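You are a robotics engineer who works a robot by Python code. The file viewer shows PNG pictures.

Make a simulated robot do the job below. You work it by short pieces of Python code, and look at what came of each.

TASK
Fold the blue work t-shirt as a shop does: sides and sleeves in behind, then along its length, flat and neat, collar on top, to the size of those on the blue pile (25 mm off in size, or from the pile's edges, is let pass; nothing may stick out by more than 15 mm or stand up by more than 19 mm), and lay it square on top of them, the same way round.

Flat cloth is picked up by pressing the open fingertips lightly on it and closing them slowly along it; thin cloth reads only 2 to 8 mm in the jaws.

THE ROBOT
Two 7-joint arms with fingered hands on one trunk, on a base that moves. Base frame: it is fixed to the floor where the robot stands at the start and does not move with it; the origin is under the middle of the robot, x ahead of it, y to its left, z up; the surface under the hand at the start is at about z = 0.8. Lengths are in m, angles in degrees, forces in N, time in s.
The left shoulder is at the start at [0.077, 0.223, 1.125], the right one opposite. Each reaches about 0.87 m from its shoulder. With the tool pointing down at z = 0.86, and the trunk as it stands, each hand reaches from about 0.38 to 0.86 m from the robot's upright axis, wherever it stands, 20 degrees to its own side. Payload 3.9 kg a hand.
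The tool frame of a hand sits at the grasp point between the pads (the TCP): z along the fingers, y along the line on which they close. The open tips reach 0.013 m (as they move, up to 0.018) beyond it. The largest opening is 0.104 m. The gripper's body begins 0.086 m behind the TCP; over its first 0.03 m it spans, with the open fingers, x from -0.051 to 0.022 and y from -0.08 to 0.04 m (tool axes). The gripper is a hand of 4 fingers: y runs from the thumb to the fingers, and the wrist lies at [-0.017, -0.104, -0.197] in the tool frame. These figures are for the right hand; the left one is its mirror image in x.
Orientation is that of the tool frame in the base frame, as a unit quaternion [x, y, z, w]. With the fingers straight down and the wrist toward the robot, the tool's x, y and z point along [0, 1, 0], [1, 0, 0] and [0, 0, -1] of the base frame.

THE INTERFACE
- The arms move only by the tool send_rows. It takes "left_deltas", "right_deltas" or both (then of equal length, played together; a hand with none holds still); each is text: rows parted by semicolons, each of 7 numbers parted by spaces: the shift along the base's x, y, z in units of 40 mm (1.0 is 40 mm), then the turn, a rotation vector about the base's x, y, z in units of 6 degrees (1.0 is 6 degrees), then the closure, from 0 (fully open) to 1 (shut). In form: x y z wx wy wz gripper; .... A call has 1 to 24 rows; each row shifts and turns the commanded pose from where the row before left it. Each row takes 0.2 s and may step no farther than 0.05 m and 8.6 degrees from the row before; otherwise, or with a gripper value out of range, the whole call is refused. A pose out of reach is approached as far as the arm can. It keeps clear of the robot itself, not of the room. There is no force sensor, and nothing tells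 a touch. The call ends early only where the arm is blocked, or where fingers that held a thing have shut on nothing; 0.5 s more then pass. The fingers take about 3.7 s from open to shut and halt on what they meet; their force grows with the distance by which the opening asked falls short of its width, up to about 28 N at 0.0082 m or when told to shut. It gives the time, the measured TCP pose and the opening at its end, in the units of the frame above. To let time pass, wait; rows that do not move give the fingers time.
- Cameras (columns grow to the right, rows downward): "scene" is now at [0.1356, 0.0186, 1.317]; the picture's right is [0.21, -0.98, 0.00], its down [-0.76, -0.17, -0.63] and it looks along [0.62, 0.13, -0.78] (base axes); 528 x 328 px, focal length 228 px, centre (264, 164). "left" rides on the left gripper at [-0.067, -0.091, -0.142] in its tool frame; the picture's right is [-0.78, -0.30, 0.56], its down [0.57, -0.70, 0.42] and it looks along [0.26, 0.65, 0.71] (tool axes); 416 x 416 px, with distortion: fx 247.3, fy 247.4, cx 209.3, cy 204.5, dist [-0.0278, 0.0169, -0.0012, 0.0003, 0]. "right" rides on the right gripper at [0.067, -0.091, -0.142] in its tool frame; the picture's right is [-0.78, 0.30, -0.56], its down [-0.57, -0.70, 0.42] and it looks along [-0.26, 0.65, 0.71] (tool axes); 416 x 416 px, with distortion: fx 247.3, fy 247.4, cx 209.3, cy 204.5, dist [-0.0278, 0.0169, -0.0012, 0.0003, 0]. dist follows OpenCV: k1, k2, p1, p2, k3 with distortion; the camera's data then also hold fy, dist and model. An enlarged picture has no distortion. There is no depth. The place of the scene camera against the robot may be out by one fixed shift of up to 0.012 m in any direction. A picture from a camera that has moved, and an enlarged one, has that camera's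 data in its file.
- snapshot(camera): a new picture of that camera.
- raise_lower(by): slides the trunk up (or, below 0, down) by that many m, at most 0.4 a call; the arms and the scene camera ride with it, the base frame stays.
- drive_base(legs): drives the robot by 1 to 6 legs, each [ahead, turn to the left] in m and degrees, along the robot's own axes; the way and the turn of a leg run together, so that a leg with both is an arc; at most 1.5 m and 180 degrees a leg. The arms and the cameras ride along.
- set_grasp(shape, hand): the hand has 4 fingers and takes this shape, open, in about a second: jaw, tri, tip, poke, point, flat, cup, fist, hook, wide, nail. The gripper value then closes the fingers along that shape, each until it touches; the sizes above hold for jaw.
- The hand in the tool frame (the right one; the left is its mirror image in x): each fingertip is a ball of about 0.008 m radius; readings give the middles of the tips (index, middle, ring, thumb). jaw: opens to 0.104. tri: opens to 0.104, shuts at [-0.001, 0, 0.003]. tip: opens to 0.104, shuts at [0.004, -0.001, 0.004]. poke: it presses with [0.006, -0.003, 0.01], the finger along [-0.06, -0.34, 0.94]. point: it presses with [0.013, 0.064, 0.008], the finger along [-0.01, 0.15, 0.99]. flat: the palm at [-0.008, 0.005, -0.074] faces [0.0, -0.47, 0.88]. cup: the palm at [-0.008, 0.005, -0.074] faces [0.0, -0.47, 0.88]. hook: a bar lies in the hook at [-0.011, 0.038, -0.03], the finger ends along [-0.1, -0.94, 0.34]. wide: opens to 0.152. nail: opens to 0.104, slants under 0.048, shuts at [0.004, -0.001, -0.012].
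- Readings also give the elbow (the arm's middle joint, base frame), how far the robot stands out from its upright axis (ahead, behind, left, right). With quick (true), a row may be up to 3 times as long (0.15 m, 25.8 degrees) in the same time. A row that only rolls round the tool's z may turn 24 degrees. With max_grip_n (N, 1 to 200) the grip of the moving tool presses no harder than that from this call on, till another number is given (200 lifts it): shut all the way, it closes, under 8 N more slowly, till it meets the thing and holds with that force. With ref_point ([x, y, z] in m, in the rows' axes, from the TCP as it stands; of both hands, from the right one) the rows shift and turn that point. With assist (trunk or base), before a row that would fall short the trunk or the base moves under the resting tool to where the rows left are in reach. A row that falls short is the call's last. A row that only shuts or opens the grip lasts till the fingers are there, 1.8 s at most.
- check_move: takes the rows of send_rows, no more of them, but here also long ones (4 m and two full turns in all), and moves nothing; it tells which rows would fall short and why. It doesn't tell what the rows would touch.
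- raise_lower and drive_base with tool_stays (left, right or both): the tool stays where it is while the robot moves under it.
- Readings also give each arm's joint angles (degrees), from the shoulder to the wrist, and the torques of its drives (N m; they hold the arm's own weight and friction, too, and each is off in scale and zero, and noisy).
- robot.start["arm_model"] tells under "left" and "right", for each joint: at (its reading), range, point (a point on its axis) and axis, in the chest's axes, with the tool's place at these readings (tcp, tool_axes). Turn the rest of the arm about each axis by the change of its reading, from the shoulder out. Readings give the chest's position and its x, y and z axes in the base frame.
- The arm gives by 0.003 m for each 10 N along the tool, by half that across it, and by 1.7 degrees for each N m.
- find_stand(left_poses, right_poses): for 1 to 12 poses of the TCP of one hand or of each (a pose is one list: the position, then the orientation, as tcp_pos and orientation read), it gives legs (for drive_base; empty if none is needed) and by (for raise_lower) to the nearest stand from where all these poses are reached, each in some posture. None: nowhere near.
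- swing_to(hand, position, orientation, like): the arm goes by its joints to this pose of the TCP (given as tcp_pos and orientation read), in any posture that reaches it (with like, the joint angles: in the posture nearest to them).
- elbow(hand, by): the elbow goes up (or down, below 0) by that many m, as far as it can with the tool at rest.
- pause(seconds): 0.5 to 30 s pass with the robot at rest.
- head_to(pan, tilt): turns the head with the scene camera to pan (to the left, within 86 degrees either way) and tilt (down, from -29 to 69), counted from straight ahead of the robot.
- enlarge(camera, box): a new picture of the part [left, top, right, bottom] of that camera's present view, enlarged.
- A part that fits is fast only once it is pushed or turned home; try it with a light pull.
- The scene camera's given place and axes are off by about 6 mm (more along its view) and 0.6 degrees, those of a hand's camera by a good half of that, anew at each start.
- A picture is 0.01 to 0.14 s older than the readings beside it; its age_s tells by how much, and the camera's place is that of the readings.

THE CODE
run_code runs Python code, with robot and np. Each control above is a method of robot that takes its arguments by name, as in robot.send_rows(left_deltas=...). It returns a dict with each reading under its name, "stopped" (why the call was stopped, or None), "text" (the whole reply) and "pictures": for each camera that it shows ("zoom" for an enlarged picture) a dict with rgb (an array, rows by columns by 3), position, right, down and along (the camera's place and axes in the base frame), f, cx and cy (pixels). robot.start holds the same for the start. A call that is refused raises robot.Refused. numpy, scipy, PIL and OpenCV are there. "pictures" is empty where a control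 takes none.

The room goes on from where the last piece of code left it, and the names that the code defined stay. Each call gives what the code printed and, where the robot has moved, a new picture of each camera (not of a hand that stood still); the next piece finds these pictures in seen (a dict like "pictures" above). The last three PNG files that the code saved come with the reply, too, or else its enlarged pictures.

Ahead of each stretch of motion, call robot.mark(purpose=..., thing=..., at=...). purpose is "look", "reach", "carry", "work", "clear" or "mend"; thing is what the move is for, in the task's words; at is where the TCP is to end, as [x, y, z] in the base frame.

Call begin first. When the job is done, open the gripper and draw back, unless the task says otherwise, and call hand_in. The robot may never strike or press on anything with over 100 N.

Request:
begin()

```text
The code runs in /workdir/runs/start0.
t: 0.0
left_tcp_pos: [0.5126, 0.3171, 1.0143]
left_orientation: [0.71, 0.705, 0.0, -0.004]
left_width: 0.1036
left_shape: jaw
left_fingertips: [[-0.0122, 0.0587, 0.003], [0.0109, 0.0597, 0.0043], [0.0348, 0.0598, -0.0005], [0.0001, -0.0601, 0.0012]]
left_joint angles: [18.6, 51.7, 6.1, 131.1, 49.8, -103.0, 32.4]
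left_joint torques: [10.41, 7.92, 6.3, 3.27, -0.89, 0.67, 0.02]
left_elbow: [0.1802, 0.445, 0.9689]
right_tcp_pos: [0.4956, -0.1004, 1.0895]
right_orientation: [0.706, 0.708, 0.004, 0.001]
right_width: 0.1036
right_shape: jaw
right_fingertips: [[0.0124, 0.0589, 0.0025], [-0.0103, 0.0595, 0.0039], [-0.0345, 0.0594, 0.0004], [0.0, -0.0604, 0.0015]]
right_joint angles: [75.2, 66.9, -39.3, 114.9, -107.9, 96.3, -121.1]
right_joint torques: [14.34, 4.4, 9.78, -2.5, -0.23, -0.48, 0.17]
right_elbow: [0.2909, -0.426, 1.1719]
trunk travel left (down, up): [-0.577, 0.363]
robot x, y, heading: [-0.0006, 0.0002, 0.1]
stands out: [0.59, 0.24, 0.52, 0.5]
chest position: [0.0002, 0.0001, 1.1238]
chest axes: [[1.0, 0.0, -0.0002], [0.0, 1.0, 0.0], [0.0002, 0.0, 1.0]]
head pan, tilt: [12.3, 51.0]
at 0 s; pictures: scene, right, left
```

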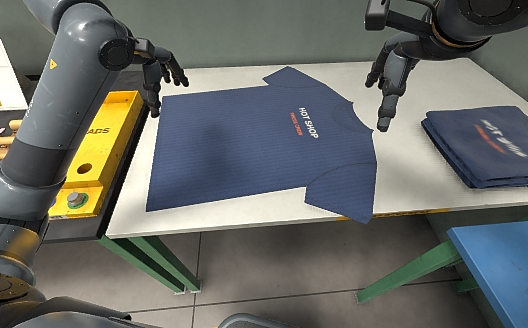

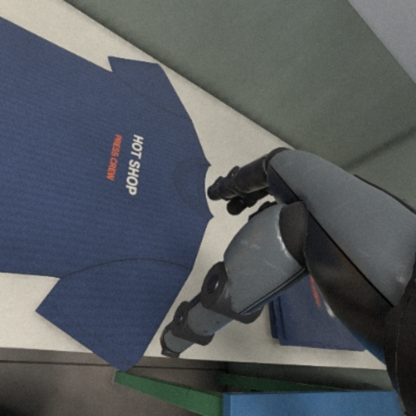

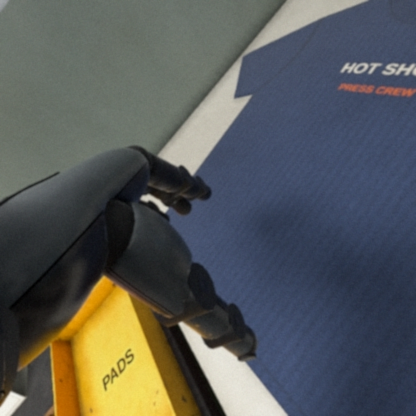

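```python
import pickle,os
from PIL import Image
print(robot.start.keys())
for k,p in robot.start['pictures'].items():
    print(k,{a:(b if a!='rgb' else b.shape) for a,b in p.items()})
print(robot.start['arm_model'])
r=robot.enlarge(camera='scene',box=[130,50,400,230])
Z1=r['pictures']['zoom'];print({a:(b if a!='rgb' else b.shape) for a,b in Z1.items()})
r=robot.enlarge(camera='scene',box=[400,80,528,210])
Z2=r['pictures']['zoom']
r=robot.enlarge(camera='scene',box=[0,0,528,328])
Z0=r['pictures']['zoom']
```

```text
dict_keys(['stopped', 'text', 't', 'left_tcp_pos', 'left_orientation', 'left_width', 'left_shape', 'left_fingertips', 'left_joint angles', 'left_joint torques', 'left_elbow', 'right_tcp_pos', 'right_orientation', 'right_width', 'right_shape', 'right_fingertips', 'right_joint angles', 'right_joint torques', 'right_elbow', 'trunk travel left (down, up)', 'robot x, y, heading', 'stands out', 'chest position', 'chest axes', 'head pan, tilt', 'pictures', 'arm_model'])
scene {'position': array([0.1356, 0.0186, 1.317 ]), 'right': array([ 0.2125, -0.9772,  0.    ]), 'down': array([-0.7592, -0.1651, -0.6296]), 'along': array([ 0.6152,  0.1338, -0.7769]), 'f': 227.9, 'cx': 264.0, 'cy': 164.0, 'age_s': 0.047, 'rgb': (328, 528, 3)}
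right {'position': array([ 0.403 , -0.0342,  1.2306]), 'right': array([ 0.2954, -0.777 ,  0.556 ]), 'down': array([-0.6965, -0.5734, -0.4312]), 'along': array([ 0.6539, -0.2599, -0.7106]), 'f': 247.3, 'cx': 209.3, 'cy': 204.5, 'fy': 247.4, 'dist': array([-0.0278,  0.0169, -0.0012,  0.0003,  0.    ]), 'model': 'radial', 'age_s': 0.048, 'rgb': (416, 416, 3)}
left {'position': array([0.4223, 0.2496, 1.1568]), 'right': array([-0.3034, -0.7717, -0.5589]), 'down': array([-0.7012,  0.578 , -0.4175]), 'along': array([ 0.6452,  0.2653, -0.7165]), 'f': 247.3, 'cx': 209.3, 'cy': 204.5, 'fy': 247.4, 'dist': array([-0.0278,  0.0169, -0.0012,  0.0003,  0.    ]), 'model': 'radial', 'age_s': 0.041, 'rgb': (416, 416, 3)}
{'left': {'at': [18.65, 51.65, 6.06, 131.11, 49.8, -103.0, 32.38], 'range': [[-66.0, 170.0], [-23.0, 147.0], [-147.0, 147.0], [2.0, 144.0], [-164.0, 164.0], [-115.0, 115.0], [-172.0, 172.0]], 'point': [[0.0698, 0.1535, 0.0001], [0.0764, 0.2227, 0.0011], [0.0993, 0.2896, -0.0491], [0.1801, 0.4449, -0.1549], [0.2611, 0.4041, -0.0873], [0.4088, 0.3335, 0.0878], [0.4417, 0.3335, 0.0437]], 'axis': [[0.0001, -0.9553, -0.2956], [0.9475, -0.0945, 0.3056], [-0.2637, -0.7715, 0.579], [0.28, -0.6356, -0.7194], [-0.5222, 0.528, -0.6697], [-0.4346, -0.8404, -0.3238], [-0.5976, 0.0001, 0.8018]], 'slides': [False, False, False, False, False, False, False], 'tcp': [0.5121, 0.3169, -0.1093], 'tool_axes': [[0.0062, 1.0, 0.0045], [1.0, -0.0062, -0.0053], [-0.0053, 0.0045, -1.0]]}, 'right': {'at': [75.16, 66.86, -39.3, 114.92, -107.91, 96.35, -121.14], 'range': [[-66.0, 170.0], [-23.0, 147.0], [-147.0, 147.0], [2.0, 144.0], [-164.0, 164.0], [-115.0, 115.0], [-172.0, 172.0]], 'point': [[0.0698, -0.1536, 0.0001], [0.0897, -0.2186, 0.0147], [0.1439, -0.286, 0.0205], [0.2904, -0.4262, 0.0482],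 [0.3526, -0.3472, 0.0999], [0.3894, -0.1184, 0.1614], [0.4228, -0.1182, 0.1177]], 'axis': [[-0.0001, -0.9554, 0.2955], [-0.256, -0.2856, -0.9235], [0.6256, -0.7773, 0.067], [-0.4081, -0.2529, 0.8772], [0.3393, 0.85, 0.4029], [-0.681, 0.5175, -0.5182], [0.6075, 0.004, -0.7943]], 'slides': [False, False, False, False, False, False, False], 'tcp': [0.4952, -0.1007, -0.0343], 'tool_axes': [[-0.002, 1.0, 0.0034], [1.0, 0.002, 0.0071], [0.0071, 0.0034, -1.0]]}}
{'position': array([0.1356, 0.0186, 1.317 ]), 'right': array([ 0.2125, -0.9772,  0.    ]), 'down': array([-0.7592, -0.1651, -0.6296]), 'along': array([ 0.6152,  0.1338, -0.7769]), 'f': 415.3, 'cx': 262.2, 'cy': 207.7, 'age_s': 0.047, 'rgb': (328, 528, 3)}
at 0 s; pictures: 002_zoom.png, 003_zoom.png, 004_zoom.png
```

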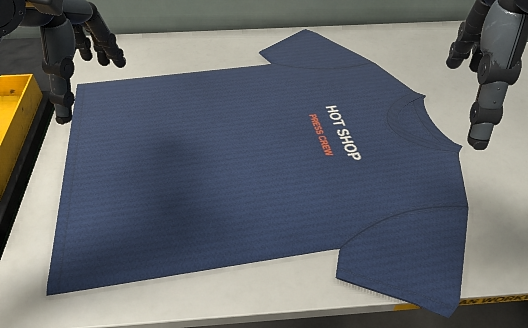

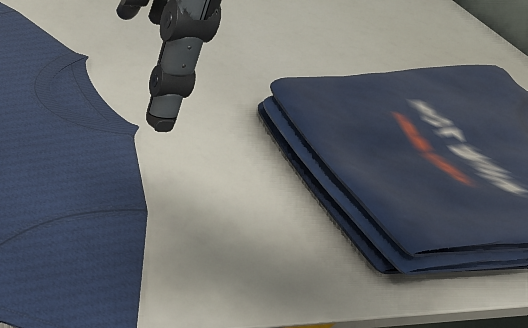

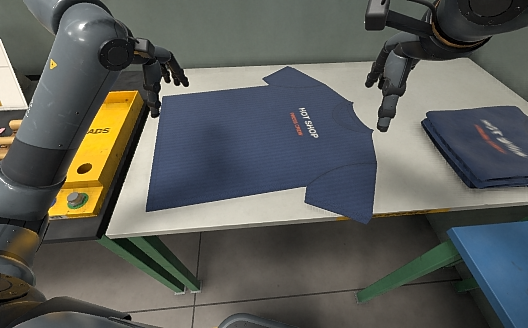

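```python
S0=robot.start['pictures']
robot.mark(purpose='look',thing='the blue pile',at=[0.4956,-0.1004,1.0895])
r=robot.head_to(pan=-35,tilt=45)
print(r['text'])
S1=r['pictures']
```

```text
t: 1.6
left_tcp_pos: [0.5126, 0.317, 1.0143]
left_orientation: [0.71, 0.705, -0.001, -0.003]
left_width: 0.1036
left_shape: jaw
left_fingertips: [[-0.0122, 0.0587, 0.003], [0.0109, 0.0597, 0.0043], [0.0348, 0.0598, -0.0005], [0.0001, -0.0601, 0.0012]]
left_joint angles: [18.6, 51.7, 6.1, 131.1, 49.8, -103.0, 32.4]
left_joint torques: [10.28, 7.85, 6.17, 3.26, -0.91, 0.68, 0.04]
left_elbow: [0.1802, 0.445, 0.9689]
right_tcp_pos: [0.4956, -0.1004, 1.0895]
right_orientation: [0.706, 0.708, 0.004, 0.001]
right_width: 0.1036
right_shape: jaw
right_fingertips: [[0.0124, 0.0589, 0.0025], [-0.0103, 0.0595, 0.0039], [-0.0345, 0.0594, 0.0004], [0.0, -0.0604, 0.0015]]
right_joint angles: [75.2, 66.9, -39.3, 114.9, -107.9, 96.3, -121.1]
right_joint torques: [14.14, 4.24, 9.99, -2.83, -0.19, -0.5, 0.14]
right_elbow: [0.2909, -0.426, 1.1719]
trunk travel left (down, up): [-0.577, 0.363]
robot x, y, heading: [-0.0006, 0.0002, 0.1]
stands out: [0.59, 0.24, 0.52, 0.5]
chest position: [0.0002, 0.0001, 1.1238]
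chest axes: [[1.0, 0.0, -0.0002], [0.0, 1.0, 0.0], [0.0002, 0.0, 1.0]]
head pan, tilt: [-34.9, 45.0]
at 2 s; pictures: scene
```

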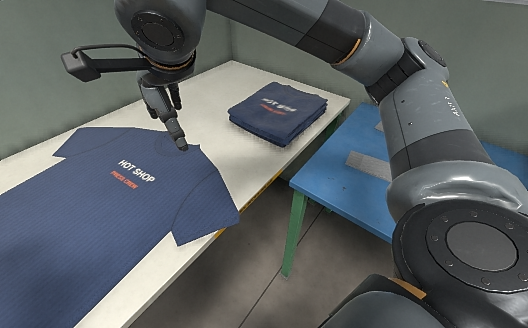

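```python
S1=seen['scene'];print({a:(b if a!='rgb' else b.shape) for a,b in S1.items()})
r=robot.enlarge(camera='scene',box=[215,70,345,155])
ZP=r['pictures']['zoom'];print({a:(b if a!='rgb' else b.shape) for a,b in ZP.items()})
r=robot.enlarge(camera='right',box=[0,0,416,416])
ZR=r['pictures']['zoom'];print({a:(b if a!='rgb' else b.shape) for a,b in ZR.items()})
r=robot.enlarge(camera='left',box=[0,0,416,416])
ZL=r['pictures']['zoom']
import cv2
def ray(p,u,v):
    if 'dist' in p and p['dist'] is not None:
        K=np.array([[p['f'],0,p['cx']],[0,p.get('fy',p['f']),p['cy']],[0,0,1]])
        x,y=cv2.undistortPoints(np.array([[[u,v]]],float),K,np.array(p['dist']))[0,0]
    else:
        x=(u-p['cx'])/p['f'];y=(v-p['cy'])/p['f']
    d=p['along']+x*p['right']+y*p['down']
    return np.array(p['position']),d/np.linalg.norm(d)
def px(p,u,v,z):
    o,d=ray(p,u,v);return o+d*(z-o[2])/d[2]
def proj(p,X):
    X=np.atleast_2d(X)-p['position']
    x=X@p['right']/(X@p['along']);y=X@p['down']/(X@p['along'])
    if 'dist' in p and p['dist'] is not None:
        k1,k2,p1,p2,k3=p['dist'];r2=x*x+y*y;c=1+k1*r2+k2*r2*r2
        x,y=x*c+2*p1*x*y+p2*(r2+2*x*x),y*c+p1*(r2+2*y*y)+2*p2*x*y
    return np.stack([x*p['f']+p['cx'],y*p.get('fy',p['f'])+p['cy']],1)
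def tri(obs):
    A=np.zeros((3,3));b=np.zeros(3)
    for p,u,v in obs:
        o,d=ray(p,u,v);M=np.eye(3)-np.outer(d,d);A+=M;b+=M@o
    X=np.linalg.solve(A,b)
    return X,[np.round(proj(p,X)[0]-[u,v],1) for p,u,v in obs]
def ortho(p,z,xr=(0.2,1.1),yr=(-0.9,0.6),res=0.001,name=None,grid=0.05):
    xs=np.arange(xr[1],xr[0],-res);ys=np.arange(yr[1],yr[0],-res)
    Y,X=np.meshgrid(ys,xs)
    P=np.stack([X.ravel(),Y.ravel(),np.full(X.size,z)],1)
    uv=proj(p,P).astype(np.float32)
    bad=((P-p['position'])@p['along'])<0.02
    uv[bad]=-10
    im=cv2.remap(np.ascontiguousarray(p['rgb']),uv[:,0].reshape(X.shape)-0.5,uv[:,1].reshape(X.shape)-0.5,cv2.INTER_CUBIC)
    if grid:
        im=im.copy();ov=im.copy()
        for x in np.arange(np.ceil(xr[0]/grid)*grid,xr[1],grid):
            i=int(round((xr[1]-x)/res));cv2.line(ov,(0,i),(im.shape[1],i),(255,255,0),1)
        for y in np.arange(np.ceil(yr[0]/grid)*grid,yr[1],grid):
            j=int(round((yr[1]-y)/res));cv2.line(ov,(j,0),(j,im.shape[0]),(255,255,0),1)
        im=cv2.addWeighted(im,0.75,ov,0.25,0)
        for x in np.arange(np.ceil(xr[0]/grid)*grid,xr[1],grid):
            i=int(round((xr[1]-x)/res));cv2.putText(im,'%.2f'%x,(0,i),0,0.4,(255,0,0),1)
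        for y in np.arange(np.ceil(yr[0]/grid)*grid,yr[1],grid):
            j=int(round((yr[1]-y)/res));cv2.putText(im,'%.2f'%y,(j-15,12),0,0.35,(255,0,0),1)
    if name: Image.fromarray(im).save(name)
    return im
```

```text
{'position': array([ 0.1273, -0.0537,  1.3266]), 'right': array([-5.724e-01, -8.200e-01,  1.000e-04]), 'down': array([-0.5795,  0.4044, -0.7075]), 'along': array([ 0.5801, -0.405 , -0.7067]), 'f': 227.9, 'cx': 264.0, 'cy': 164.0, 'age_s': 0.026, 'rgb': (328, 528, 3)}
{'position': array([ 0.1273, -0.0537,  1.3266]), 'right': array([-5.724e-01, -8.200e-01,  1.000e-04]), 'down': array([-0.5795,  0.4044, -0.7075]), 'along': array([ 0.5801, -0.405 , -0.7067]), 'f': 879.4, 'cx': 202.3, 'cy': 362.7, 'age_s': 0.026, 'rgb': (328, 528, 3)}
{'position': array([ 0.403 , -0.0342,  1.2306]), 'right': array([ 0.2954, -0.777 ,  0.5561]), 'down': array([-0.6965, -0.5735, -0.4312]), 'along': array([ 0.6539, -0.2599, -0.7105]), 'f': 244.6, 'cx': 209.4, 'cy': 203.7, 'age_s': 0.027, 'rgb': (416, 416, 3)}
at 2 s; pictures: 007_zoom.png, 008_zoom.png, 009_zoom.png
```

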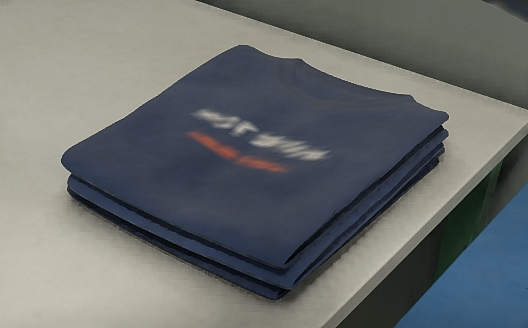

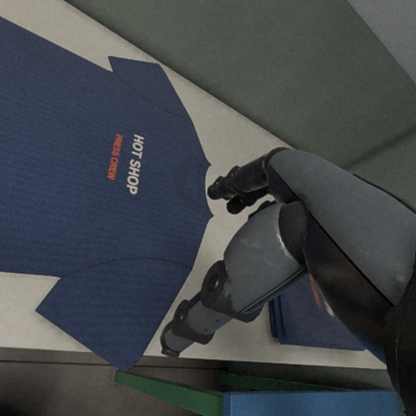

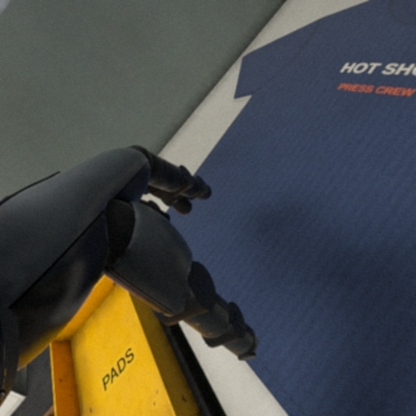

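```python
R0=S0['right'];L0=S0['left'];C0=S0['scene']
for n,o in {'far cuff in':[(Z1,259,52),(R0,108,57),(L0,234,97)],'far cuff out':[(Z1,306,29),(R0,158,63),(L0,243,55)],'far pit':[(Z1,271,65),(R0,113,71),(L0,253,94)],
 'near cuff in':[(Z1,336,277),(R0,36,310)],'near cuff out':[(Z1,451,317),(R0,124,371)],'near pit':[(Z1,339,248),(R0,60,277)],'neck near':[(Z1,461,147),(R0,213,216)],'neck far':[(Z1,425,95),(R0,211,165)]}.items():
    print(n,tri(o))
ortho(C0,0.8,xr=(0.25,1.15),yr=(-0.8,0.6),res=0.0012,name='o0.png')
ortho(S1,0.8,xr=(0.25,1.15),yr=(-1.0,0.4),res=0.0012,name='o1.png')
```

```text
far cuff in (array([0.97911592, 0.21138556, 0.80863688]), [array([-0.8,  0.1]), array([-0.8,  3.2]), array([-2. , -2.6])])
far cuff out (array([1.09679532, 0.1246774 , 0.81407237]), [array([-1.9, -0.8]), array([-0.7,  4.4]), array([-2.1, -3.2])])
far pit (array([0.94307242, 0.17595741, 0.80638573]), [array([-0.7, -1.5]), array([-1.7,  5. ]), array([-2.6, -3. ])])
near cuff in (array([ 0.45162852, -0.02055196,  0.78794729]), [array([-0.9, -0.4]), array([0.7, 0.6])])
near cuff out (array([ 0.43161193, -0.18274004,  0.77178347]), [array([-2.5, -0.4]), array([1.7, 1. ])])
near pit (array([ 0.50294313, -0.01939445,  0.78778473]), [array([-1.1, -0.5]), array([0.9, 0.8])])
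neck near (array([ 0.81840088, -0.23453154,  0.75164344]), [array([-1.3,  0. ]), array([0.8, 0.4])])
neck far (array([ 0.96991477, -0.16626999,  0.75852251]), [array([-1.6, -0.4]), array([0.8, 0.9])])
at 2 s; pictures: o0.png, o1.png
```

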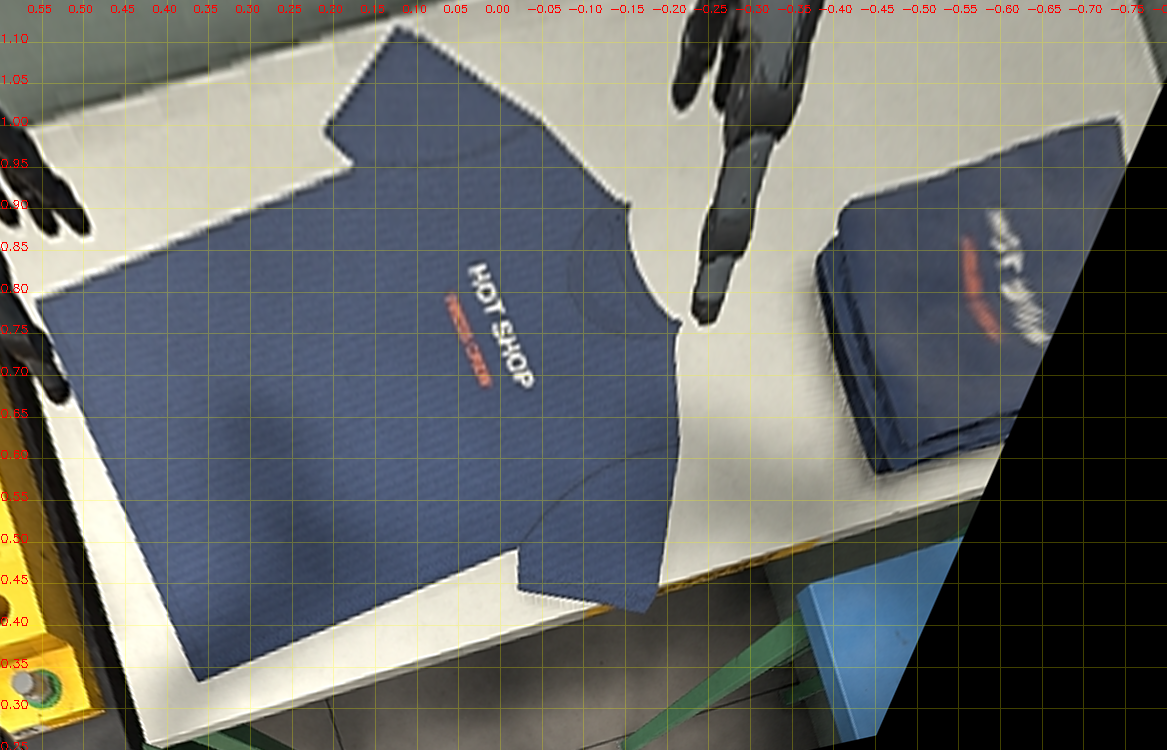

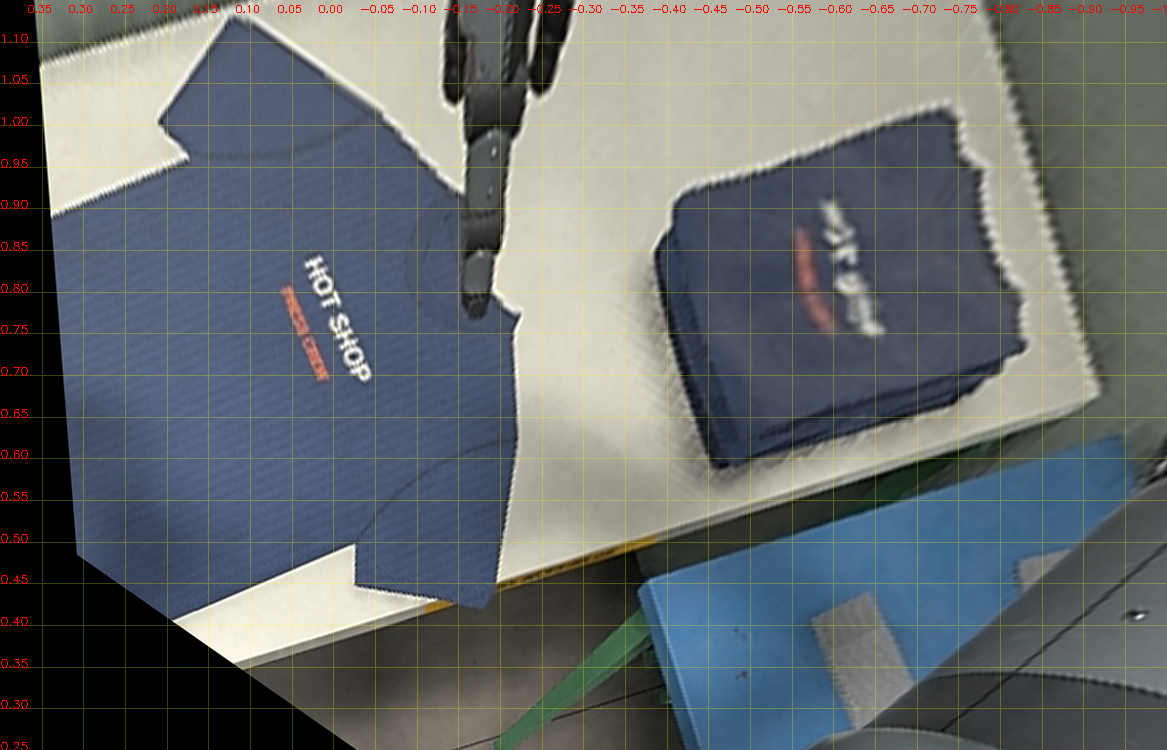

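```python
import time
a=robot.enlarge(camera='right',box=[140,120,250,230])['pictures']['zoom']
b=robot.enlarge(camera='scene',box=[160,195,260,260])['pictures']['zoom']
ZP2=robot.enlarge(camera='scene',box=[255,95,343,150])['pictures']['zoom']
```

```text
at 2 s; pictures: 010_zoom.png, 011_zoom.png, 012_zoom.png
```

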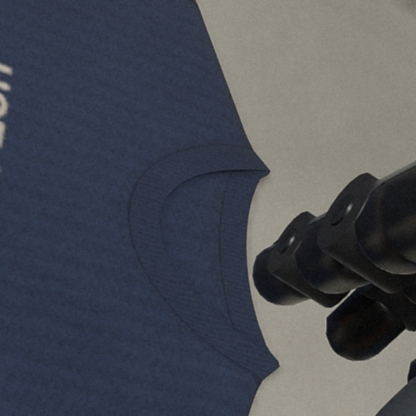

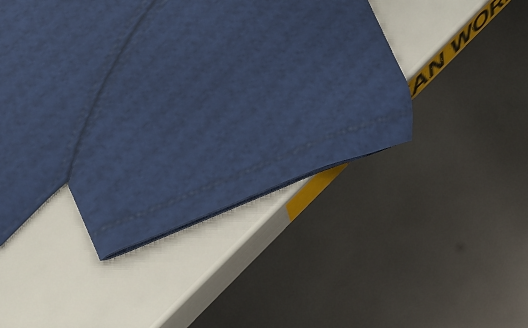

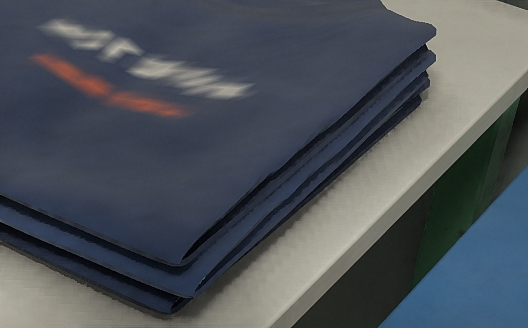

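```python
robot.mark(purpose='look',thing='the floor between the base and the tables',at=[0.4956,-0.1004,1.0895])
r=robot.head_to(pan=-15,tilt=69)
S2=r['pictures']['scene'] if 'scene' in r['pictures'] else robot.snapshot(camera='scene')['pictures']['scene']
print({a:(b if a!='rgb' else b.shape) for a,b in S2.items()})
Image.fromarray(S2['rgb']).resize((1584,984),Image.BICUBIC).save('s2.png')
```

```text
{'position': array([ 0.1105, -0.0162,  1.2937]), 'right': array([-2.610e-01, -9.653e-01,  1.000e-04]), 'down': array([-0.8996,  0.2432, -0.3627]), 'along': array([ 0.3501, -0.0947, -0.9319]), 'f': 227.9, 'cx': 264.0, 'cy': 164.0, 'age_s': 0.036, 'rgb': (328, 528, 3)}
at 3 s; pictures: scene, s2.png
```

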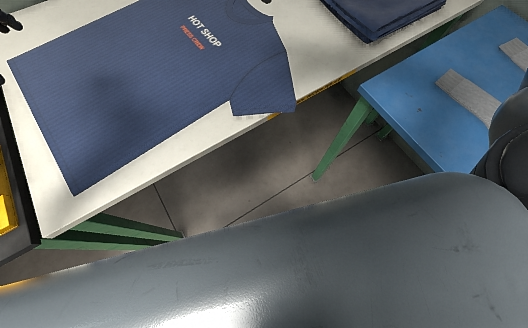

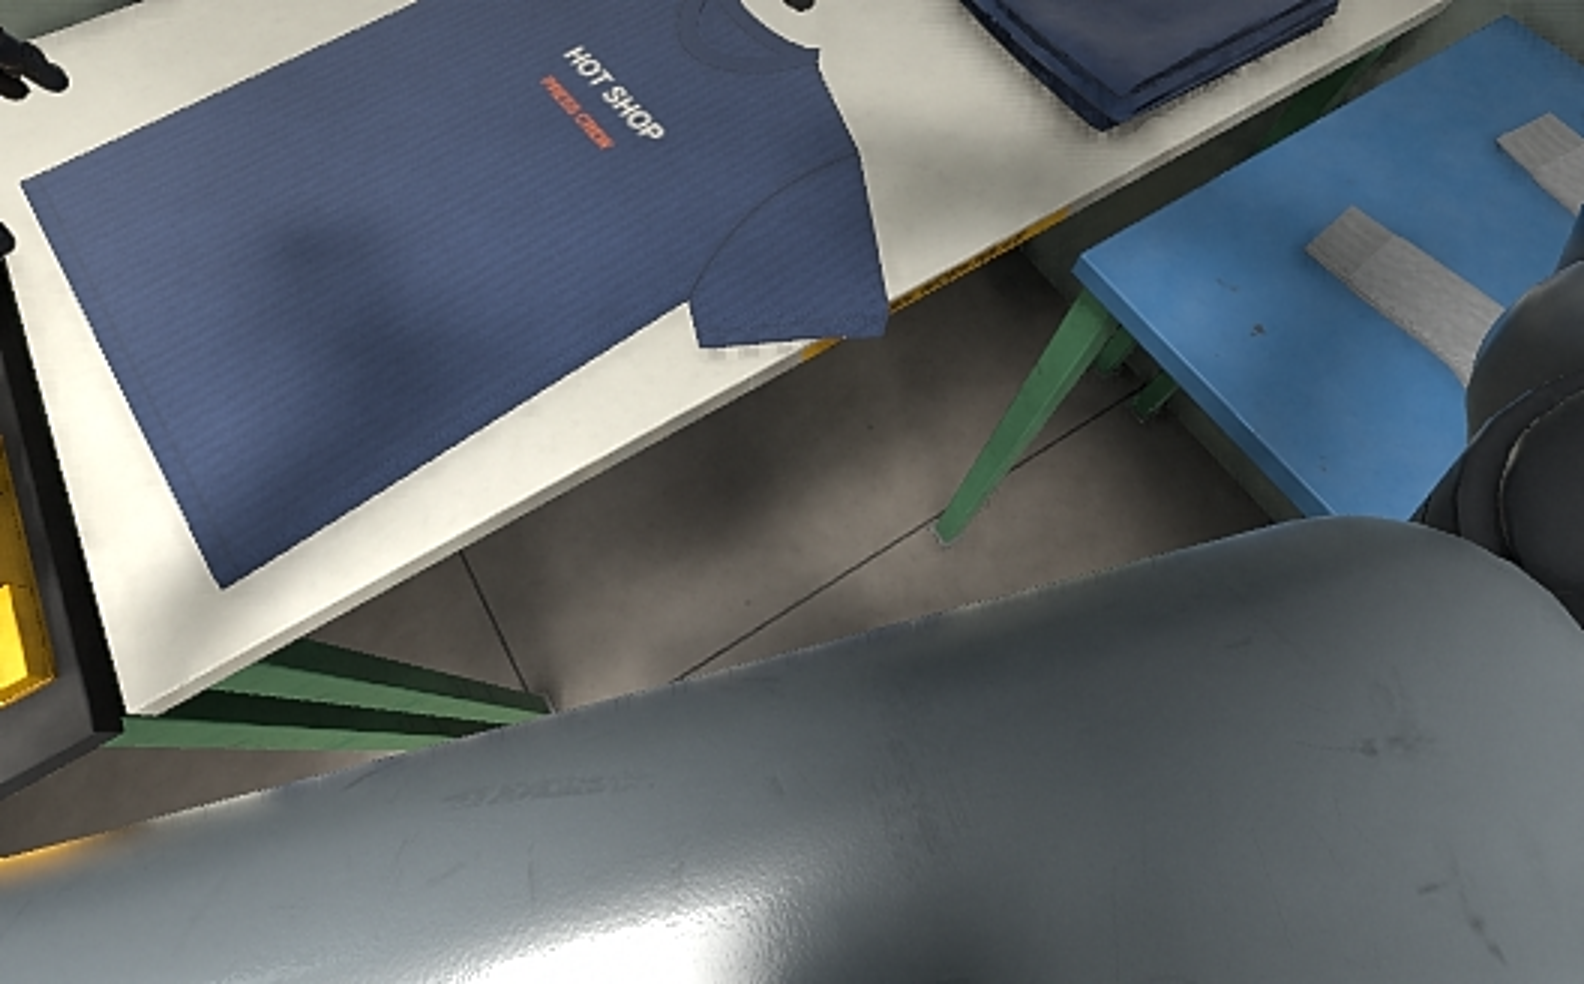

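```python
np.set_printoptions(precision=4,suppress=True,linewidth=160)
print('blue leg foot',px(S2,940/3,540/3,0),px(S1,285,279,0),px(C0,358,303,0))
print('white leg foot',px(S2,550/3,712/3,0),px(C0,197,291,0))
for z in (0.6,0.65,0.7,0.75): print('blue corner',z,px(S2,1082/3,255/3,z),px(S1,291,181,z),px(C0,451,228,z))
for z in (0.1,0.2,0.3,0.4): print('base front',z,px(C0,240,314,z),px(C0,218,327,z),px(C0,295,327,z))
print('table near-left',px(S2,130/3,712/3,.8),px(C0,105,235,.8),'near right',px(S1,350,100,.8),'far right',px(S1,232,60,.8),px(C0,467,57,.8))
from scipy.spatial.transform import Rotation as Rot
from scipy.optimize import least_squares
AM=robot.start['arm_model']
def fk(side,q,full=False):
    m=AM[side];R=np.eye(3);t=np.zeros(3);pts=[]
    for i in range(7):
        a=np.array(m['axis'][i]);a=a/np.linalg.norm(a);p=np.array(m['point'][i])
        pts.append(R@p+t)
        Ri=Rot.from_rotvec(a*np.radians(q[i]-m['at'][i])).as_matrix()
        t=t+R@(p-Ri@p);R=R@Ri
    T=np.array(m['tool_axes']).T
    if full: return R@np.array(m['tcp'])+t,R@T,pts
    return R@np.array(m['tcp'])+t,R@T
print(fk('left',AM['left']['at']),Rot.from_quat(robot.start['left_orientation']).as_matrix())
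for s in AM:
    P=np.array(AM[s]['point']);print(np.linalg.norm(np.diff(P,axis=0),axis=1),np.linalg.norm(P[3]-P[1]),np.linalg.norm(P[5]-P[3]))
```

```text
blue leg foot [ 0.4219 -0.4035  0.    ] [ 0.4203 -0.3985  0.    ] [ 0.4076 -0.4011  0.    ]
white leg foot [0.2993 0.385  0.    ] [0.287  0.4029 0.    ]
blue corner 0.6 [ 0.5849 -0.5226  0.6   ] [ 0.5761 -0.5053  0.6   ] [ 0.5689 -0.5185  0.6   ]
blue corner 0.65 [ 0.5507 -0.4861  0.65  ] [ 0.5452 -0.4742  0.65  ] [ 0.5387 -0.481   0.65  ]
blue corner 0.7 [ 0.5165 -0.4496  0.7   ] [ 0.5143 -0.4431  0.7   ] [ 0.5085 -0.4436  0.7   ]
blue corner 0.75 [ 0.4823 -0.4131  0.75  ] [ 0.4834 -0.412   0.75  ] [ 0.4783 -0.4061  0.75  ]
base front 0.1 [0.2307 0.1494 0.1   ] [0.1647 0.2298 0.1   ] [ 0.2359 -0.0976  0.1   ]
base front 0.2 [0.2229 0.1387 0.2   ] [0.1623 0.2124 0.2   ] [ 0.2276 -0.0881  0.2   ]
base front 0.3 [0.2151 0.1279 0.3   ] [0.1599 0.1951 0.3   ] [ 0.2194 -0.0785  0.3   ]
base front 0.4 [0.2073 0.1172 0.4   ] [0.1575 0.1777 0.4   ] [ 0.2111 -0.069   0.4   ]
table near-left [0.258  0.4161 0.8   ] [0.258  0.4246 0.8   ] near right [ 0.6735 -0.9121  0.8   ] far right [ 1.3962 -0.7045  0.8   ] [ 1.3826 -0.6894  0.8   ]
(array([ 0.5121,  0.3169, -0.1093]), array([[ 0.0062,  1.    , -0.0053],
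       [ 1.    , -0.0062,  0.0045],
       [ 0.0045, -0.0053, -1.    ]])) [[ 0.0071  1.     -0.0056]
 [ 1.     -0.0071  0.0057]
 [ 0.0056 -0.0057 -1.    ]]
[0.0695 0.0867 0.2045 0.1131 0.2397 0.055 ] 0.2906243795692302 0.3515920078727615
[0.0695 0.0867 0.2047 0.1131 0.2398 0.055 ] 0.29068969709984566 0.34257273680198197
at 3 s; pictures: none, as the robot has not moved
```

```python
def Rtool(yaw,pitch=0,roll=0):
    # yaw: direction of tool y (thumb->fingers) ; pitch>0: fingers point forward
    R0=np.array([[0,1,0],[1,0,0],[0,0,-1.]])
    return Rot.from_euler('z',yaw,degrees=True).as_matrix()@Rot.from_euler('y',-pitch,degrees=True).as_matrix()@Rot.from_euler('x',roll,degrees=True).as_matrix()@R0
def ik(side,P,R,base,cz,q0):
    bx,by,h=base;Rb=Rot.from_euler('z',h,degrees=True).as_matrix()
    Pc=Rb.T@(np.array(P)-[bx,by,cz]);Rc=Rb.T@R
    rg=np.array(AM[side]['range']);lo=rg[:,0]+3;hi=rg[:,1]-3
    q0=np.clip(q0,lo+.1,hi-.1)
    def f(q):
        p,r=fk(side,q)
        return np.r_[(p-Pc)*1000,Rot.from_matrix(r@Rc.T).as_rotvec()*200,(q-q0)*0.01]
    s=least_squares(f,q0,bounds=(lo,hi),max_nfev=60)
    e=f(s.x);return s.x,np.linalg.norm(e[:3]),np.degrees(np.linalg.norm(e[3:6])/200)
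O=np.array([0.5625,0.458]);eu=np.array([0.387,-0.922]);ev=np.array([0.922,0.387])
def W(u,v,z): return np.r_[O+u*eu+v*ev,z]
def trial(base,cz,seq,q=None):
    q=q or {s:np.array(AM[s]['at']) for s in AM}
    for name,PL,PR,R in seq:
        out=name
        for s,P in (('left',PL),('right',PR)):
            q[s],ep,er=ik(s,P,R,base,cz,q[s]);out+=' | %s e=%.0f,%.0f %s'%(s[0],ep,er,np.round(q[s]).astype(int))
        print(out)
    return q
d=0.09
def st(n,v,z,p=0): return (n,W(0.025,v,z),W(0.645,v,z),Rtool(22.8,p))
seq=[st('g1',-0.137,.815),st('up1',0.10,1.07),st('dn1',-0.115-d,.82,20),st('g2',0.137-d,.815),st('up2',-0.11-d,1.06),st('dn2',0.115-d,.82,-10)]
for base,cz in (((0,0,0),1.124),((0.06,0,10),1.124),((0.08,0,10),1.2),((0.10,0,10),1.2)):
    print(base,cz);trial(base,cz,seq)
```

```text
(0, 0, 0) 1.124
g1 | l e=0,0 [-16  36   2 133  14 -82  40] | r e=4,3 [  76   60  -91   73  -90   32 -169]
up1 | l e=0,0 [ 50  50  -1  80  33 -97  24] | r e=56,22 [  97   30  -83   26  -90   43 -169]
dn1 | l e=0,0 [-63 101   4 141 -25 -60 127] | r e=0,0 [  53   78  -71   97 -122   15 -148]
g2 | l e=24,2 [-63 144  17  96  42 -14 113] | r e=39,16 [  80   27  -91   29  -90   28 -169]
up2 | l e=18,6 [-63  92  83 141  86 -82  63] | r e=5,3 [  76   77  -57   89  -90   65 -169]
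dn2 | l e=16,3 [-63 144  24  97  83 -21  74] | r e=41,18 [  81   28  -90   30  -90   38 -169]
(0.06, 0, 10) 1.124
g1 | l e=0,0 [-15  42  -9 137  14 -80  44] | r e=0,0 [  37   80  -48   95 -105   42 -166]
up1 | l e=0,0 [ 52  46  -9  88  37 -99  28] | r e=23,13 [  93   53  -79   45  -90   55 -169]
dn1 | l e=12,3 [-44  80 -17 141 -36 -51 106] | r e=0,0 [  14   99  -37  119 -150   17 -114]
g2 | l e=0,0 [ 22  58 -29 102  34 -66  50] | r e=11,7 [  74   52  -87   52  -90   34 -169]
up2 | l e=26,8 [-63  99  86 141  93 -80  61] | r e=1,0 [  25   90   -2  105  -90   74 -169]
dn2 | l e=26,4 [-63 144  31 105  70 -23  81] | r e=14,8 [  75   52  -86   52  -90   45 -169]
(0.08, 0, 10) 1.2
g1 | l e=0,0 [-22  38 -13 130   5 -67  43] | r e=0,0 [  36   77  -57   93 -112   33 -161]
up1 | l e=0,0 [ 39  44  -7  96  34 -94  30] | r e=16,9 [  87   54  -80   50  -90   50 -169]
dn1 | l e=0,0 [-50  14 -14 135 -27 -33  38] | r e=0,0 [ -15   68  -10  109 -132   18 -165]
g2 | l e=0,0 [ 11  25  -6  95  12 -69  25] | r e=9,6 [  69   49  -90   50  -90   26 -169]
up2 | l e=54,16 [   6   60   17  141   68 -112   50] | r e=0,0 [  79  111  -81  116  -81   45 -169]
dn2 | l e=0,0 [ 15  45 -21  98  31 -73  39] | r e=12,7 [  70   49  -89   50  -90   38 -169]
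(0.1, 0, 10) 1.2
g1 | l e=0,0 [-27  37 -12 133   4 -66  42] | r e=0,0 [  36   80  -59   98 -115   32 -155]
up1 | l e=0,0 [ 35  45  -5 101  34 -95  30] | r e=12,7 [  86   57  -79   55  -90   52 -169]
dn1 | l e=0,0 [-55   7 -13 137 -21 -29  26] | r e=0,0 [ -21   65   -5  112 -131   19 -169]
g2 | l e=0,0 [  8  21  -2  99   9 -70  21] | r e=6,4 [  68   52  -90   55  -90   27 -169]
up2 | l e=60,14 [  17  -20    3  141  -45 -112  -17] | r e=0,0 [  78  115  -80  120  -81   45 -168]
dn2 | l e=0,0 [ 23  -9  27  94 -14 -83  -9] | r e=8,5 [  69   52  -88   55  -90   38 -169]
at 3 s; pictures: none, as the robot has not moved
```

```python
def ik2(side,P,R,base,cz,q0,wc=0.03):
    bx,by,h=base;Rb=Rot.from_euler('z',h,degrees=True).as_matrix()
    Pc=Rb.T@(np.array(P)-[bx,by,cz]);Rc=Rb.T@R
    rg=np.array(AM[side]['range']);lo=rg[:,0]+2;hi=rg[:,1]-2;mid=rg.mean(1);hr=(hi-lo)/2
    q0=np.clip(q0,lo+.1,hi-.1)
    def f(q):
        p,r=fk(side,q)
        return np.r_[(p-Pc)*1000,Rot.from_matrix(r@Rc.T).as_rotvec()*200,(q-q0)*0.003,((q-mid)/hr)**3*0.7]
    s=least_squares(f,q0,bounds=(lo,hi),max_nfev=150)
    e=f(s.x);return s.x,np.linalg.norm(e[:3]),np.degrees(np.linalg.norm(e[3:6])/200)
ik=ik2
QN=np.array([25,50,-5,105,45,-85,40.])
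d=0.08
seq=[st('g1',-0.137,.815),st('up1',0.05,1.07),st('dn1',-0.115-d,.82,20),st('g2',0.137-d,.815),st('up2',-0.11-d,1.06),st('dn2',0.115-d,.82,-10)]
for base,cz in (((0,0,10),1.124),((0.04,0,15),1.124),((0.06,-0.1,23),1.124),((0.08,-0.1,23),1.124)):
    print(base,cz);trial(base,cz,seq,{'left':QN.copy(),'right':QN.copy()})
```

```text
(0, 0, 10) 1.124
g1 | l e=0,0 [  0  58 -20 128  23 -75  58] | r e=0,0 [ 27  56 -29  98  49 -59  20]
up1 | l e=0,0 [ 69  72 -49  92  66 -78  47] | r e=5,1 [ 96  33 -68  21  91 -63  -6]
dn1 | l e=0,0 [-20  70 -26 138 -17 -60  86] | r e=110,35 [ 66  40 -80   4 162 -74 -68]
g2 | l e=0,0 [ 38  54 -39  85  38 -62  48] | r e=10,3 [ 75  26 -72  21  91 -39  -6]
up2 | l e=0,0 [-23 102  43 142  79 -77  69] | r e=90,27 [ 102   36 -130    4  162  -97  -26]
dn2 | l e=67,9 [-64 145  33 101  68 -20  84] | r e=14,4 [ 77  26 -74  21  91 -49  -5]
(0.04, 0, 15) 1.124
g1 | l e=0,0 [ -1  52 -21 132  19 -78  53] | r e=0,0 [ 10  64 -18 111  48 -58  26]
up1 | l e=0,0 [ 70  71 -50  97  67 -79  49] | r e=0,0 [ 76  55 -45  63  71 -73  13]
dn1 | l e=0,0 [-22  67 -28 141 -20 -58  82] | r e=0,0 [-21  66  -6 124  22 -30  41]
g2 | l e=0,0 [ 38  52 -41  91  36 -63  49] | r e=0,0 [ 50  38 -32  56  50 -56   7]
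up2 | l e=14,4 [  27   64    3  142   66 -113   59] | r e=0,0 [  7  93  13 123  85 -72  29]
dn2 | l e=0,0 [ 44  56 -47  90  50 -70  48] | r e=0,0 [ 57  42 -43  53  61 -63   8]
(0.06, -0.1, 23) 1.124
g1 | l e=0,0 [  8  61 -23 122  33 -66  45] | r e=0,0 [  4  63 -18 120  37 -63  41]
up1 | l e=0,0 [ 74  62 -50  80  68 -75  32] | r e=0,0 [ 71  63 -47  78  69 -75  28]
dn1 | l e=0,0 [-18  77 -23 132  -9 -41  82] | r e=0,0 [-26  69 -11 131  -2 -37  69]
g2 | l e=0,0 [ 46  46 -42  73  44 -57  32] | r e=0,0 [ 43  45 -35  72  44 -58  25]
up2 | l e=0,0 [  4 100  15 135  82 -72  51] | r e=0,0 [ -4  94  24 133  81 -75  45]
dn2 | l e=0,0 [ 53  48 -48  72  56 -65  30] | r e=0,0 [ 50  49 -43  70  55 -66  25]
(0.08, -0.1, 23) 1.124
g1 | l e=0,0 [  2  62 -19 125  33 -66  44] | r e=0,0 [  0  63 -16 124  35 -64  42]
up1 | l e=0,0 [ 71  65 -48  85  69 -75  34] | r e=0,0 [ 69  67 -46  85  69 -75  32]
dn1 | l e=0,0 [-23  87 -22 133 -16 -38  96] | r e=0,0 [-30  83 -14 132 -14 -35  91]
g2 | l e=0,0 [ 44  51 -44  80  45 -57  35] | r e=0,0 [ 42  50 -39  79  45 -57  31]
up2 | l e=0,0 [ -7  95  27 138  81 -75  50] | r e=0,0 [-10  92  31 137  80 -77  47]
dn2 | l e=0,0 [ 48  51 -44  78  54 -67  31] | r e=0,0 [ 46  52 -42  77  54 -67  29]
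at 3 s; pictures: none, as the robot has not moved
```

```python
TA=np.radians(17);eU=np.array([np.sin(TA),-np.cos(TA)]);eV=np.array([np.cos(TA),np.sin(TA)])
def T(U,V,z): return np.r_[U*eU+V*eV,z]
def s3(n,z,p=0,u=0.345): return (n,W(u,-d+0.11,z),W(u,-d-0.11,z),Rtool(-67.2,p))
def s4(n,U,z,p): return (n,T(U,0.56+.11,z),T(U,0.56-.11,z),Rtool(-73,p))
for base,cz in (((0.06,-0.1,0),1.124),((0.06,-0.1,-15),1.124),((0.06,-0.1,-30),1.124),((0.06,-0.1,-15),1.25)):
    print(base,cz);trial(base,cz,[s3('g3',.815),s3('up3',1.22,20)],{'left':QN.copy(),'right':QN.copy()})
for U,V,h,cz in ((0.19,0.10,-50,1.25),(0.21,0.14,-50,1.25),(0.21,0.14,-60,1.25),(0.21,0.14,-70,1.25)):
    b=T(U,V,0);base=(b[0],b[1],h)
    print(base,cz);trial(base,cz,[s4('top',.94,1.19,50),s4('mid',.8,1.08,45),s4('end',.63,.88,40)],{'left':QN.copy(),'right':QN.copy()})
```

```text
(0.06, -0.1, 0) 1.124
g3 | l e=0,0 [ 45  45 -29  71  86 -74 -51] | r e=0,0 [ 103   -8 -101   71   94  -97  163]
up3 | l e=0,0 [ 81  60 -27  60 114 -90 -39] | r e=7,3 [ 165  -21 -142   39  156 -113  110]
(0.06, -0.1, -15) 1.124
g3 | l e=0,0 [ 20  62 -10  86  90 -72 -48] | r e=13,4 [100 -21 -93  62  80 -98 154]
up3 | l e=0,0 [ 57  82  -9  73 119 -90 -35] | r e=19,7 [ 164  -21 -108   34  128 -113  114]
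(0.06, -0.1, -30) 1.124
g3 | l e=0,0 [-12  62  21  93  91 -74 -49] | r e=47,14 [110 -21 -92  75  81 -84 154]
up3 | l e=0,0 [  0  92  47  76 122 -93 -35] | r e=36,11 [ 166  -21  -81   38  107 -110  116]
(0.06, -0.1, -15) 1.25
g3 | l e=0,0 [ 20  48 -11  71  81 -67 -60] | r e=31,10 [ 74 -21 -98  60  57 -92 154]
up3 | l e=0,0 [ 29  76   8  86 114 -82 -39] | r e=12,4 [ 149  -21  -94   48  112 -113  133]
(np.float64(0.15118109949362354), np.float64(-0.15246073316070308), -50) 1.25
top | l e=0,0 [ 73  26  -2  31  78 -31 -53] | r e=0,0 [ 84   5 -74  37  -5 -71  97]
mid | l e=0,0 [ 32  31   0  82  61 -36 -27] | r e=0,0 [ 63   2 -67  62 -23 -90  94]
end | l e=0,0 [  1  26  10  93  82 -37 -57] | r e=0,0 [ 41 -14 -80  49 -35 -95 111]
(np.float64(0.1952807238265997), np.float64(-0.15989196009105427), -50) 1.25
top | l e=0,0 [ 58  31 -18  60  62 -25 -18] | r e=0,0 [ 72  11 -58  57 -21 -78  87]
mid | l e=0,0 [ 25  38 -10  94  52 -28  -8] | r e=0,0 [ 49   2 -56  74 -40 -91  84]
end | l e=0,0 [ -7  32   2 102  81 -27 -50] | r e=0,0 [ 25 -11 -71  61 -56 -94 103]
(np.float64(0.1952807238265997), np.float64(-0.15989196009105427), -60) 1.25
top | l e=0,0 [ 44  43 -10  73  56 -26  -8] | r e=0,0 [ 87  -1 -78  41  -2 -71  98]
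mid | l e=0,0 [ 11  48   0 101  53 -25  -2] | r e=0,0 [ 68  -2 -75  66 -17 -92  97]
end | l e=0,0 [-17  26  18 107  83 -33 -55] | r e=0,0 [ 35 -17 -84  53 -42 -94 108]
(np.float64(0.1952807238265997), np.float64(-0.15989196009105427), -70) 1.25
top | l e=0,0 [ 29  53   1  82  56 -27  -4] | r e=6,1 [ 109  -21 -135   24   58  -53  112]
mid | l e=0,0 [ -4  45  18 107  57 -29  -9] | r e=0,0 [ 90 -11 -97  58  12 -86 113]
end | l e=0,0 [-24  16  34 110  85 -40 -60] | r e=9,3 [  51  -21 -103   55  -18  -93  116]
at 3 s; pictures: none, as the robot has not moved
```

```python
d=0.07
seq=[st('g1',-0.137,.815),st('up1',0.05,1.07),st('dn1',-0.115-d,.82,15),st('g2',0.137-d,.815),st('up2',-0.11-d,1.06),st('dn2',0.115-d,.82,-10)]
for base,cz in (((0.04,-0.03,17),1.124),((0.04,-0.03,20),1.18),((0.03,0,15),1.18),((0.03,0,15),1.06)):
    print(base,cz);trial(base,cz,seq,{'left':QN.copy(),'right':QN.copy()})
for base,cz in (((0.04,-0.03,0),1.124),((0.04,-0.03,-10),1.124),((0.03,0,0),1.124),((0.03,0,-10),1.124),((0.03,0,-10),1.2),((0.03,0,-20),1.124)):
    print(base,cz);trial(base,cz,[s3('g3',.815),s3('up3',1.0,0),s3('up3',1.2,0)],{'left':QN.copy(),'right':QN.copy()})
```

```text
(0.04, -0.03, 17) 1.124
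g1 | l e=0,0 [  2  57 -22 129  24 -73  53] | r e=0,0 [  9  63 -19 113  45 -59  30]
up1 | l e=0,0 [ 71  69 -50  92  67 -77  44] | r e=0,0 [ 75  56 -46  66  70 -74  16]
dn1 | l e=0,0 [-14  75 -27 138  -4 -56  80] | r e=0,0 [-13  82 -19 123  16 -30  64]
g2 | l e=0,0 [ 43  50 -44  82  40 -60  44] | r e=0,0 [ 53  40 -39  55  53 -53  12]
up2 | l e=0,0 [ -5 103  25 141  81 -74  63] | r e=0,0 [ 12  95   6 124  84 -70  34]
dn2 | l e=84,11 [-64 145  35 102  64 -18  82] | r e=0,0 [ 59  41 -46  51  62 -62  10]
(0.04, -0.03, 20) 1.18
g1 | l e=0,0 [  4  50 -29 120  17 -68  50] | r e=0,0 [  2  59 -17 109  39 -54  29]
up1 | l e=0,0 [ 66  62 -50  91  60 -74  45] | r e=0,0 [ 63  60 -40  73  66 -71  19]
dn1 | l e=0,0 [ -7  66 -39 129 -12 -52  79] | r e=0,0 [-18  75 -20 117   6 -26  66]
g2 | l e=0,0 [ 43  41 -46  73  36 -54  42] | r e=0,0 [ 48  39 -36  51  51 -48  10]
up2 | l e=0,0 [  19   56   -4  142   47 -104   50] | r e=0,0 [ -5  85  17 127  73 -71  34]
dn2 | l e=0,0 [ 45  40 -43  71  43 -65  35] | r e=0,0 [ 52  39 -37  48  55 -59   7]
(0.03, 0, 15) 1.18
g1 | l e=0,0 [ -1  48 -26 124  13 -71  53] | r e=0,0 [ 10  57 -21 104  43 -54  23]
up1 | l e=0,0 [ 61  67 -46  97  59 -76  49] | r e=0,0 [ 69  52 -42  62  66 -70  12]
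dn1 | l e=0,0 [-12  66 -37 132 -16 -57  83] | r e=0,0 [-11  63 -16 115  25 -31  37]
g2 | l e=0,0 [ 38  46 -44  79  33 -56  48] | r e=0,0 [ 59  31 -43  32  62 -44  -2]
up2 | l e=11,2 [  20   48   -3  142   43 -113   50] | r e=0,0 [  9  90   1 122  78 -65  30]
dn2 | l e=0,0 [ 40  44 -40  78  41 -68  40] | r e=1,0 [ 70  30 -71  21  90 -49  -6]
(0.03, 0, 15) 1.06
g1 | l e=0,0 [  8  66 -21 136  33 -80  60] | r e=0,0 [ 15  71 -17 113  56 -62  27]
up1 | l e=0,0 [ 83  71 -57  90  73 -81  46] | r e=0,0 [ 88  51 -49  49  74 -77   7]
dn1 | l e=4,1 [-11 -21  -8 142 -21 -79  -8] | r e=0,0 [ 26 110 -60 123   6 -15  95]
g2 | l e=0,0 [ 37  26 -10  85  18 -82  25] | r e=0,0 [ 65  47 -54  54  69 -53  11]
up2 | l e=0,0 [ 33 107   0 139  93 -81  65] | r e=0,0 [ 58 107 -36 116  99 -67  26]
dn2 | l e=0,0 [ 59  62 -58  89  62 -69  49] | r e=0,0 [ 71  46 -60  48  77 -62   7]
(0.04, -0.03, 0) 1.124
g3 | l e=0,0 [ 52  36 -32  64  81 -72 -48] | r e=0,0 [ 103    5 -103   84   92  -94  163]
up3 | l e=0,0 [ 71  51 -44  70 100 -78 -37] | r e=0,0 [ 132   13 -104   88  117  -94  152]
up3 | l e=0,0 [102  45 -53  40 109 -94 -41] | r e=0,0 [ 146   16 -102   68  126 -111  133]
(0.04, -0.03, -10) 1.124
g3 | l e=0,0 [ 38  51 -24  78  83 -71 -43] | r e=0,0 [101  -8 -99  71  86 -97 155]
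up3 | l e=0,0 [ 58  68 -35  82 102 -77 -34] | r e=0,0 [131   2 -98  76 114 -97 146]
up3 | l e=0,0 [ 94  67 -54  60 114 -92 -34] | r e=0,0 [ 146    2  -95   53  121 -113  125]
(0.03, 0, 0) 1.124
g3 | l e=0,0 [ 54  32 -33  61  79 -71 -47] | r e=0,0 [ 101   11 -104   89   89  -93  163]
up3 | l e=0,0 [ 73  47 -45  67  97 -77 -36] | r e=0,0 [ 131   19 -105   93  116  -93  151]
up3 | l e=0,0 [104  38 -50  33 104 -94 -42] | r e=0,0 [ 146   21 -103   74  125 -109  132]
(0.03, 0, -10) 1.124
g3 | l e=0,0 [ 41  47 -27  75  81 -70 -41] | r e=0,0 [ 100   -3 -100   77   85  -96  156]
up3 | l e=0,0 [ 61  64 -38  80 100 -76 -31] | r e=0,0 [ 131    7 -100   81  112  -95  146]
up3 | l e=0,0 [ 96  62 -54  58 112 -91 -32] | r e=0,0 [ 145    8  -97   60  121 -111  126]
(0.03, 0, -10) 1.2
g3 | l e=0,0 [ 38  40 -25  66  76 -67 -49] | r e=0,0 [  80   -8  -96   66   64 -100  152]
up3 | l e=0,0 [ 52  59 -35  81  94 -72 -34] | r e=0,0 [ 122    3 -101   82  105  -92  151]
up3 | l e=0,0 [ 82  66 -48  71 109 -84 -30] | r e=0,0 [ 141   10  -97   72  119 -104  135]
(0.03, 0, -20) 1.124
g3 | l e=0,0 [ 25  59 -14  85  84 -69 -39] | r e=0,0 [ 99 -17 -96  63  79 -97 146]
up3 | l e=0,0 [ 42  78 -22  89 103 -76 -30] | r e=0,0 [131  -5 -94  69 108 -97 139]
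up3 | l e=0,0 [ 87  81 -49  70 114 -91 -29] | r e=0,0 [ 146   -7  -89   41  114 -113  116]
at 3 s; pictures: none, as the robot has not moved
```

```python
def brief(r):
    for k in ('t','stopped','left_tcp_pos','left_orientation','left_width','left_joint angles','left_joint torques','right_tcp_pos','right_orientation','right_width','right_joint angles','right_joint torques','robot x, y, heading','chest position','head pan, tilt'):
        if k in r: print(k,r[k])
ZS2=robot.enlarge(camera='scene',box=[0,0,330,205])['pictures']['zoom']
robot.mark(purpose='reach',thing='the blue work t-shirt',at=[0.41,0.42,1.01])
t0=time.time()
r=robot.drive_base(legs=[[0,-52],[0.089,0],[0,73]])
print(time.time()-t0)
brief(r)
r=robot.head_to(pan=0,tilt=48)
brief(r);last=r
```

```text
2.380389451980591
t 9.5
stopped None
left_tcp_pos [0.4284, 0.4021, 1.0143]
left_orientation [0.578, 0.816, -0.002, -0.004]
left_width 0.1036
left_joint angles [18.7, 51.7, 6.0, 131.0, 49.8, -103.0, 32.4]
left_joint torques [11.05, 8.22, 6.07, 3.06, -0.93, 0.67, 0.08]
right_tcp_pos [0.553, 0.0033, 1.089]
right_orientation [0.574, 0.819, 0.004, 0.001]
right_width 0.1036
right_joint angles [75.2, 66.9, -39.4, 115.0, -107.9, 96.3, -121.1]
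right_joint torques [13.68, 4.91, 9.83, -2.53, -0.2, -0.54, 0.1]
robot x, y, heading [0.0552, -0.0681, 19.8]
chest position [0.0531, -0.0697, 1.124]
head pan, tilt [-15.1, 68.7]
t 10.8
stopped None
left_tcp_pos [0.4287, 0.4021, 1.0144]
left_orientation [0.579, 0.816, -0.001, -0.004]
left_width 0.1036
left_joint angles [18.7, 51.7, 6.0, 131.0, 49.8, -103.0, 32.4]
left_joint torques [10.56, 7.45, 6.31, 3.18, -0.89, 0.71, 0.03]
right_tcp_pos [0.553, 0.003, 1.0891]
right_orientation [0.575, 0.818, 0.004, 0.001]
right_width 0.1036
right_joint angles [75.2, 66.9, -39.4, 115.0, -107.9, 96.3, -121.1]
right_joint torques [14.5, 4.13, 9.77, -2.4, -0.2, -0.48, 0.11]
robot x, y, heading [0.0552, -0.0681, 19.7]
chest position [0.053, -0.0694, 1.1239]
head pan, tilt [0.1, 48.0]
at 11 s; pictures: scene, right, left, 016_zoom.png
```

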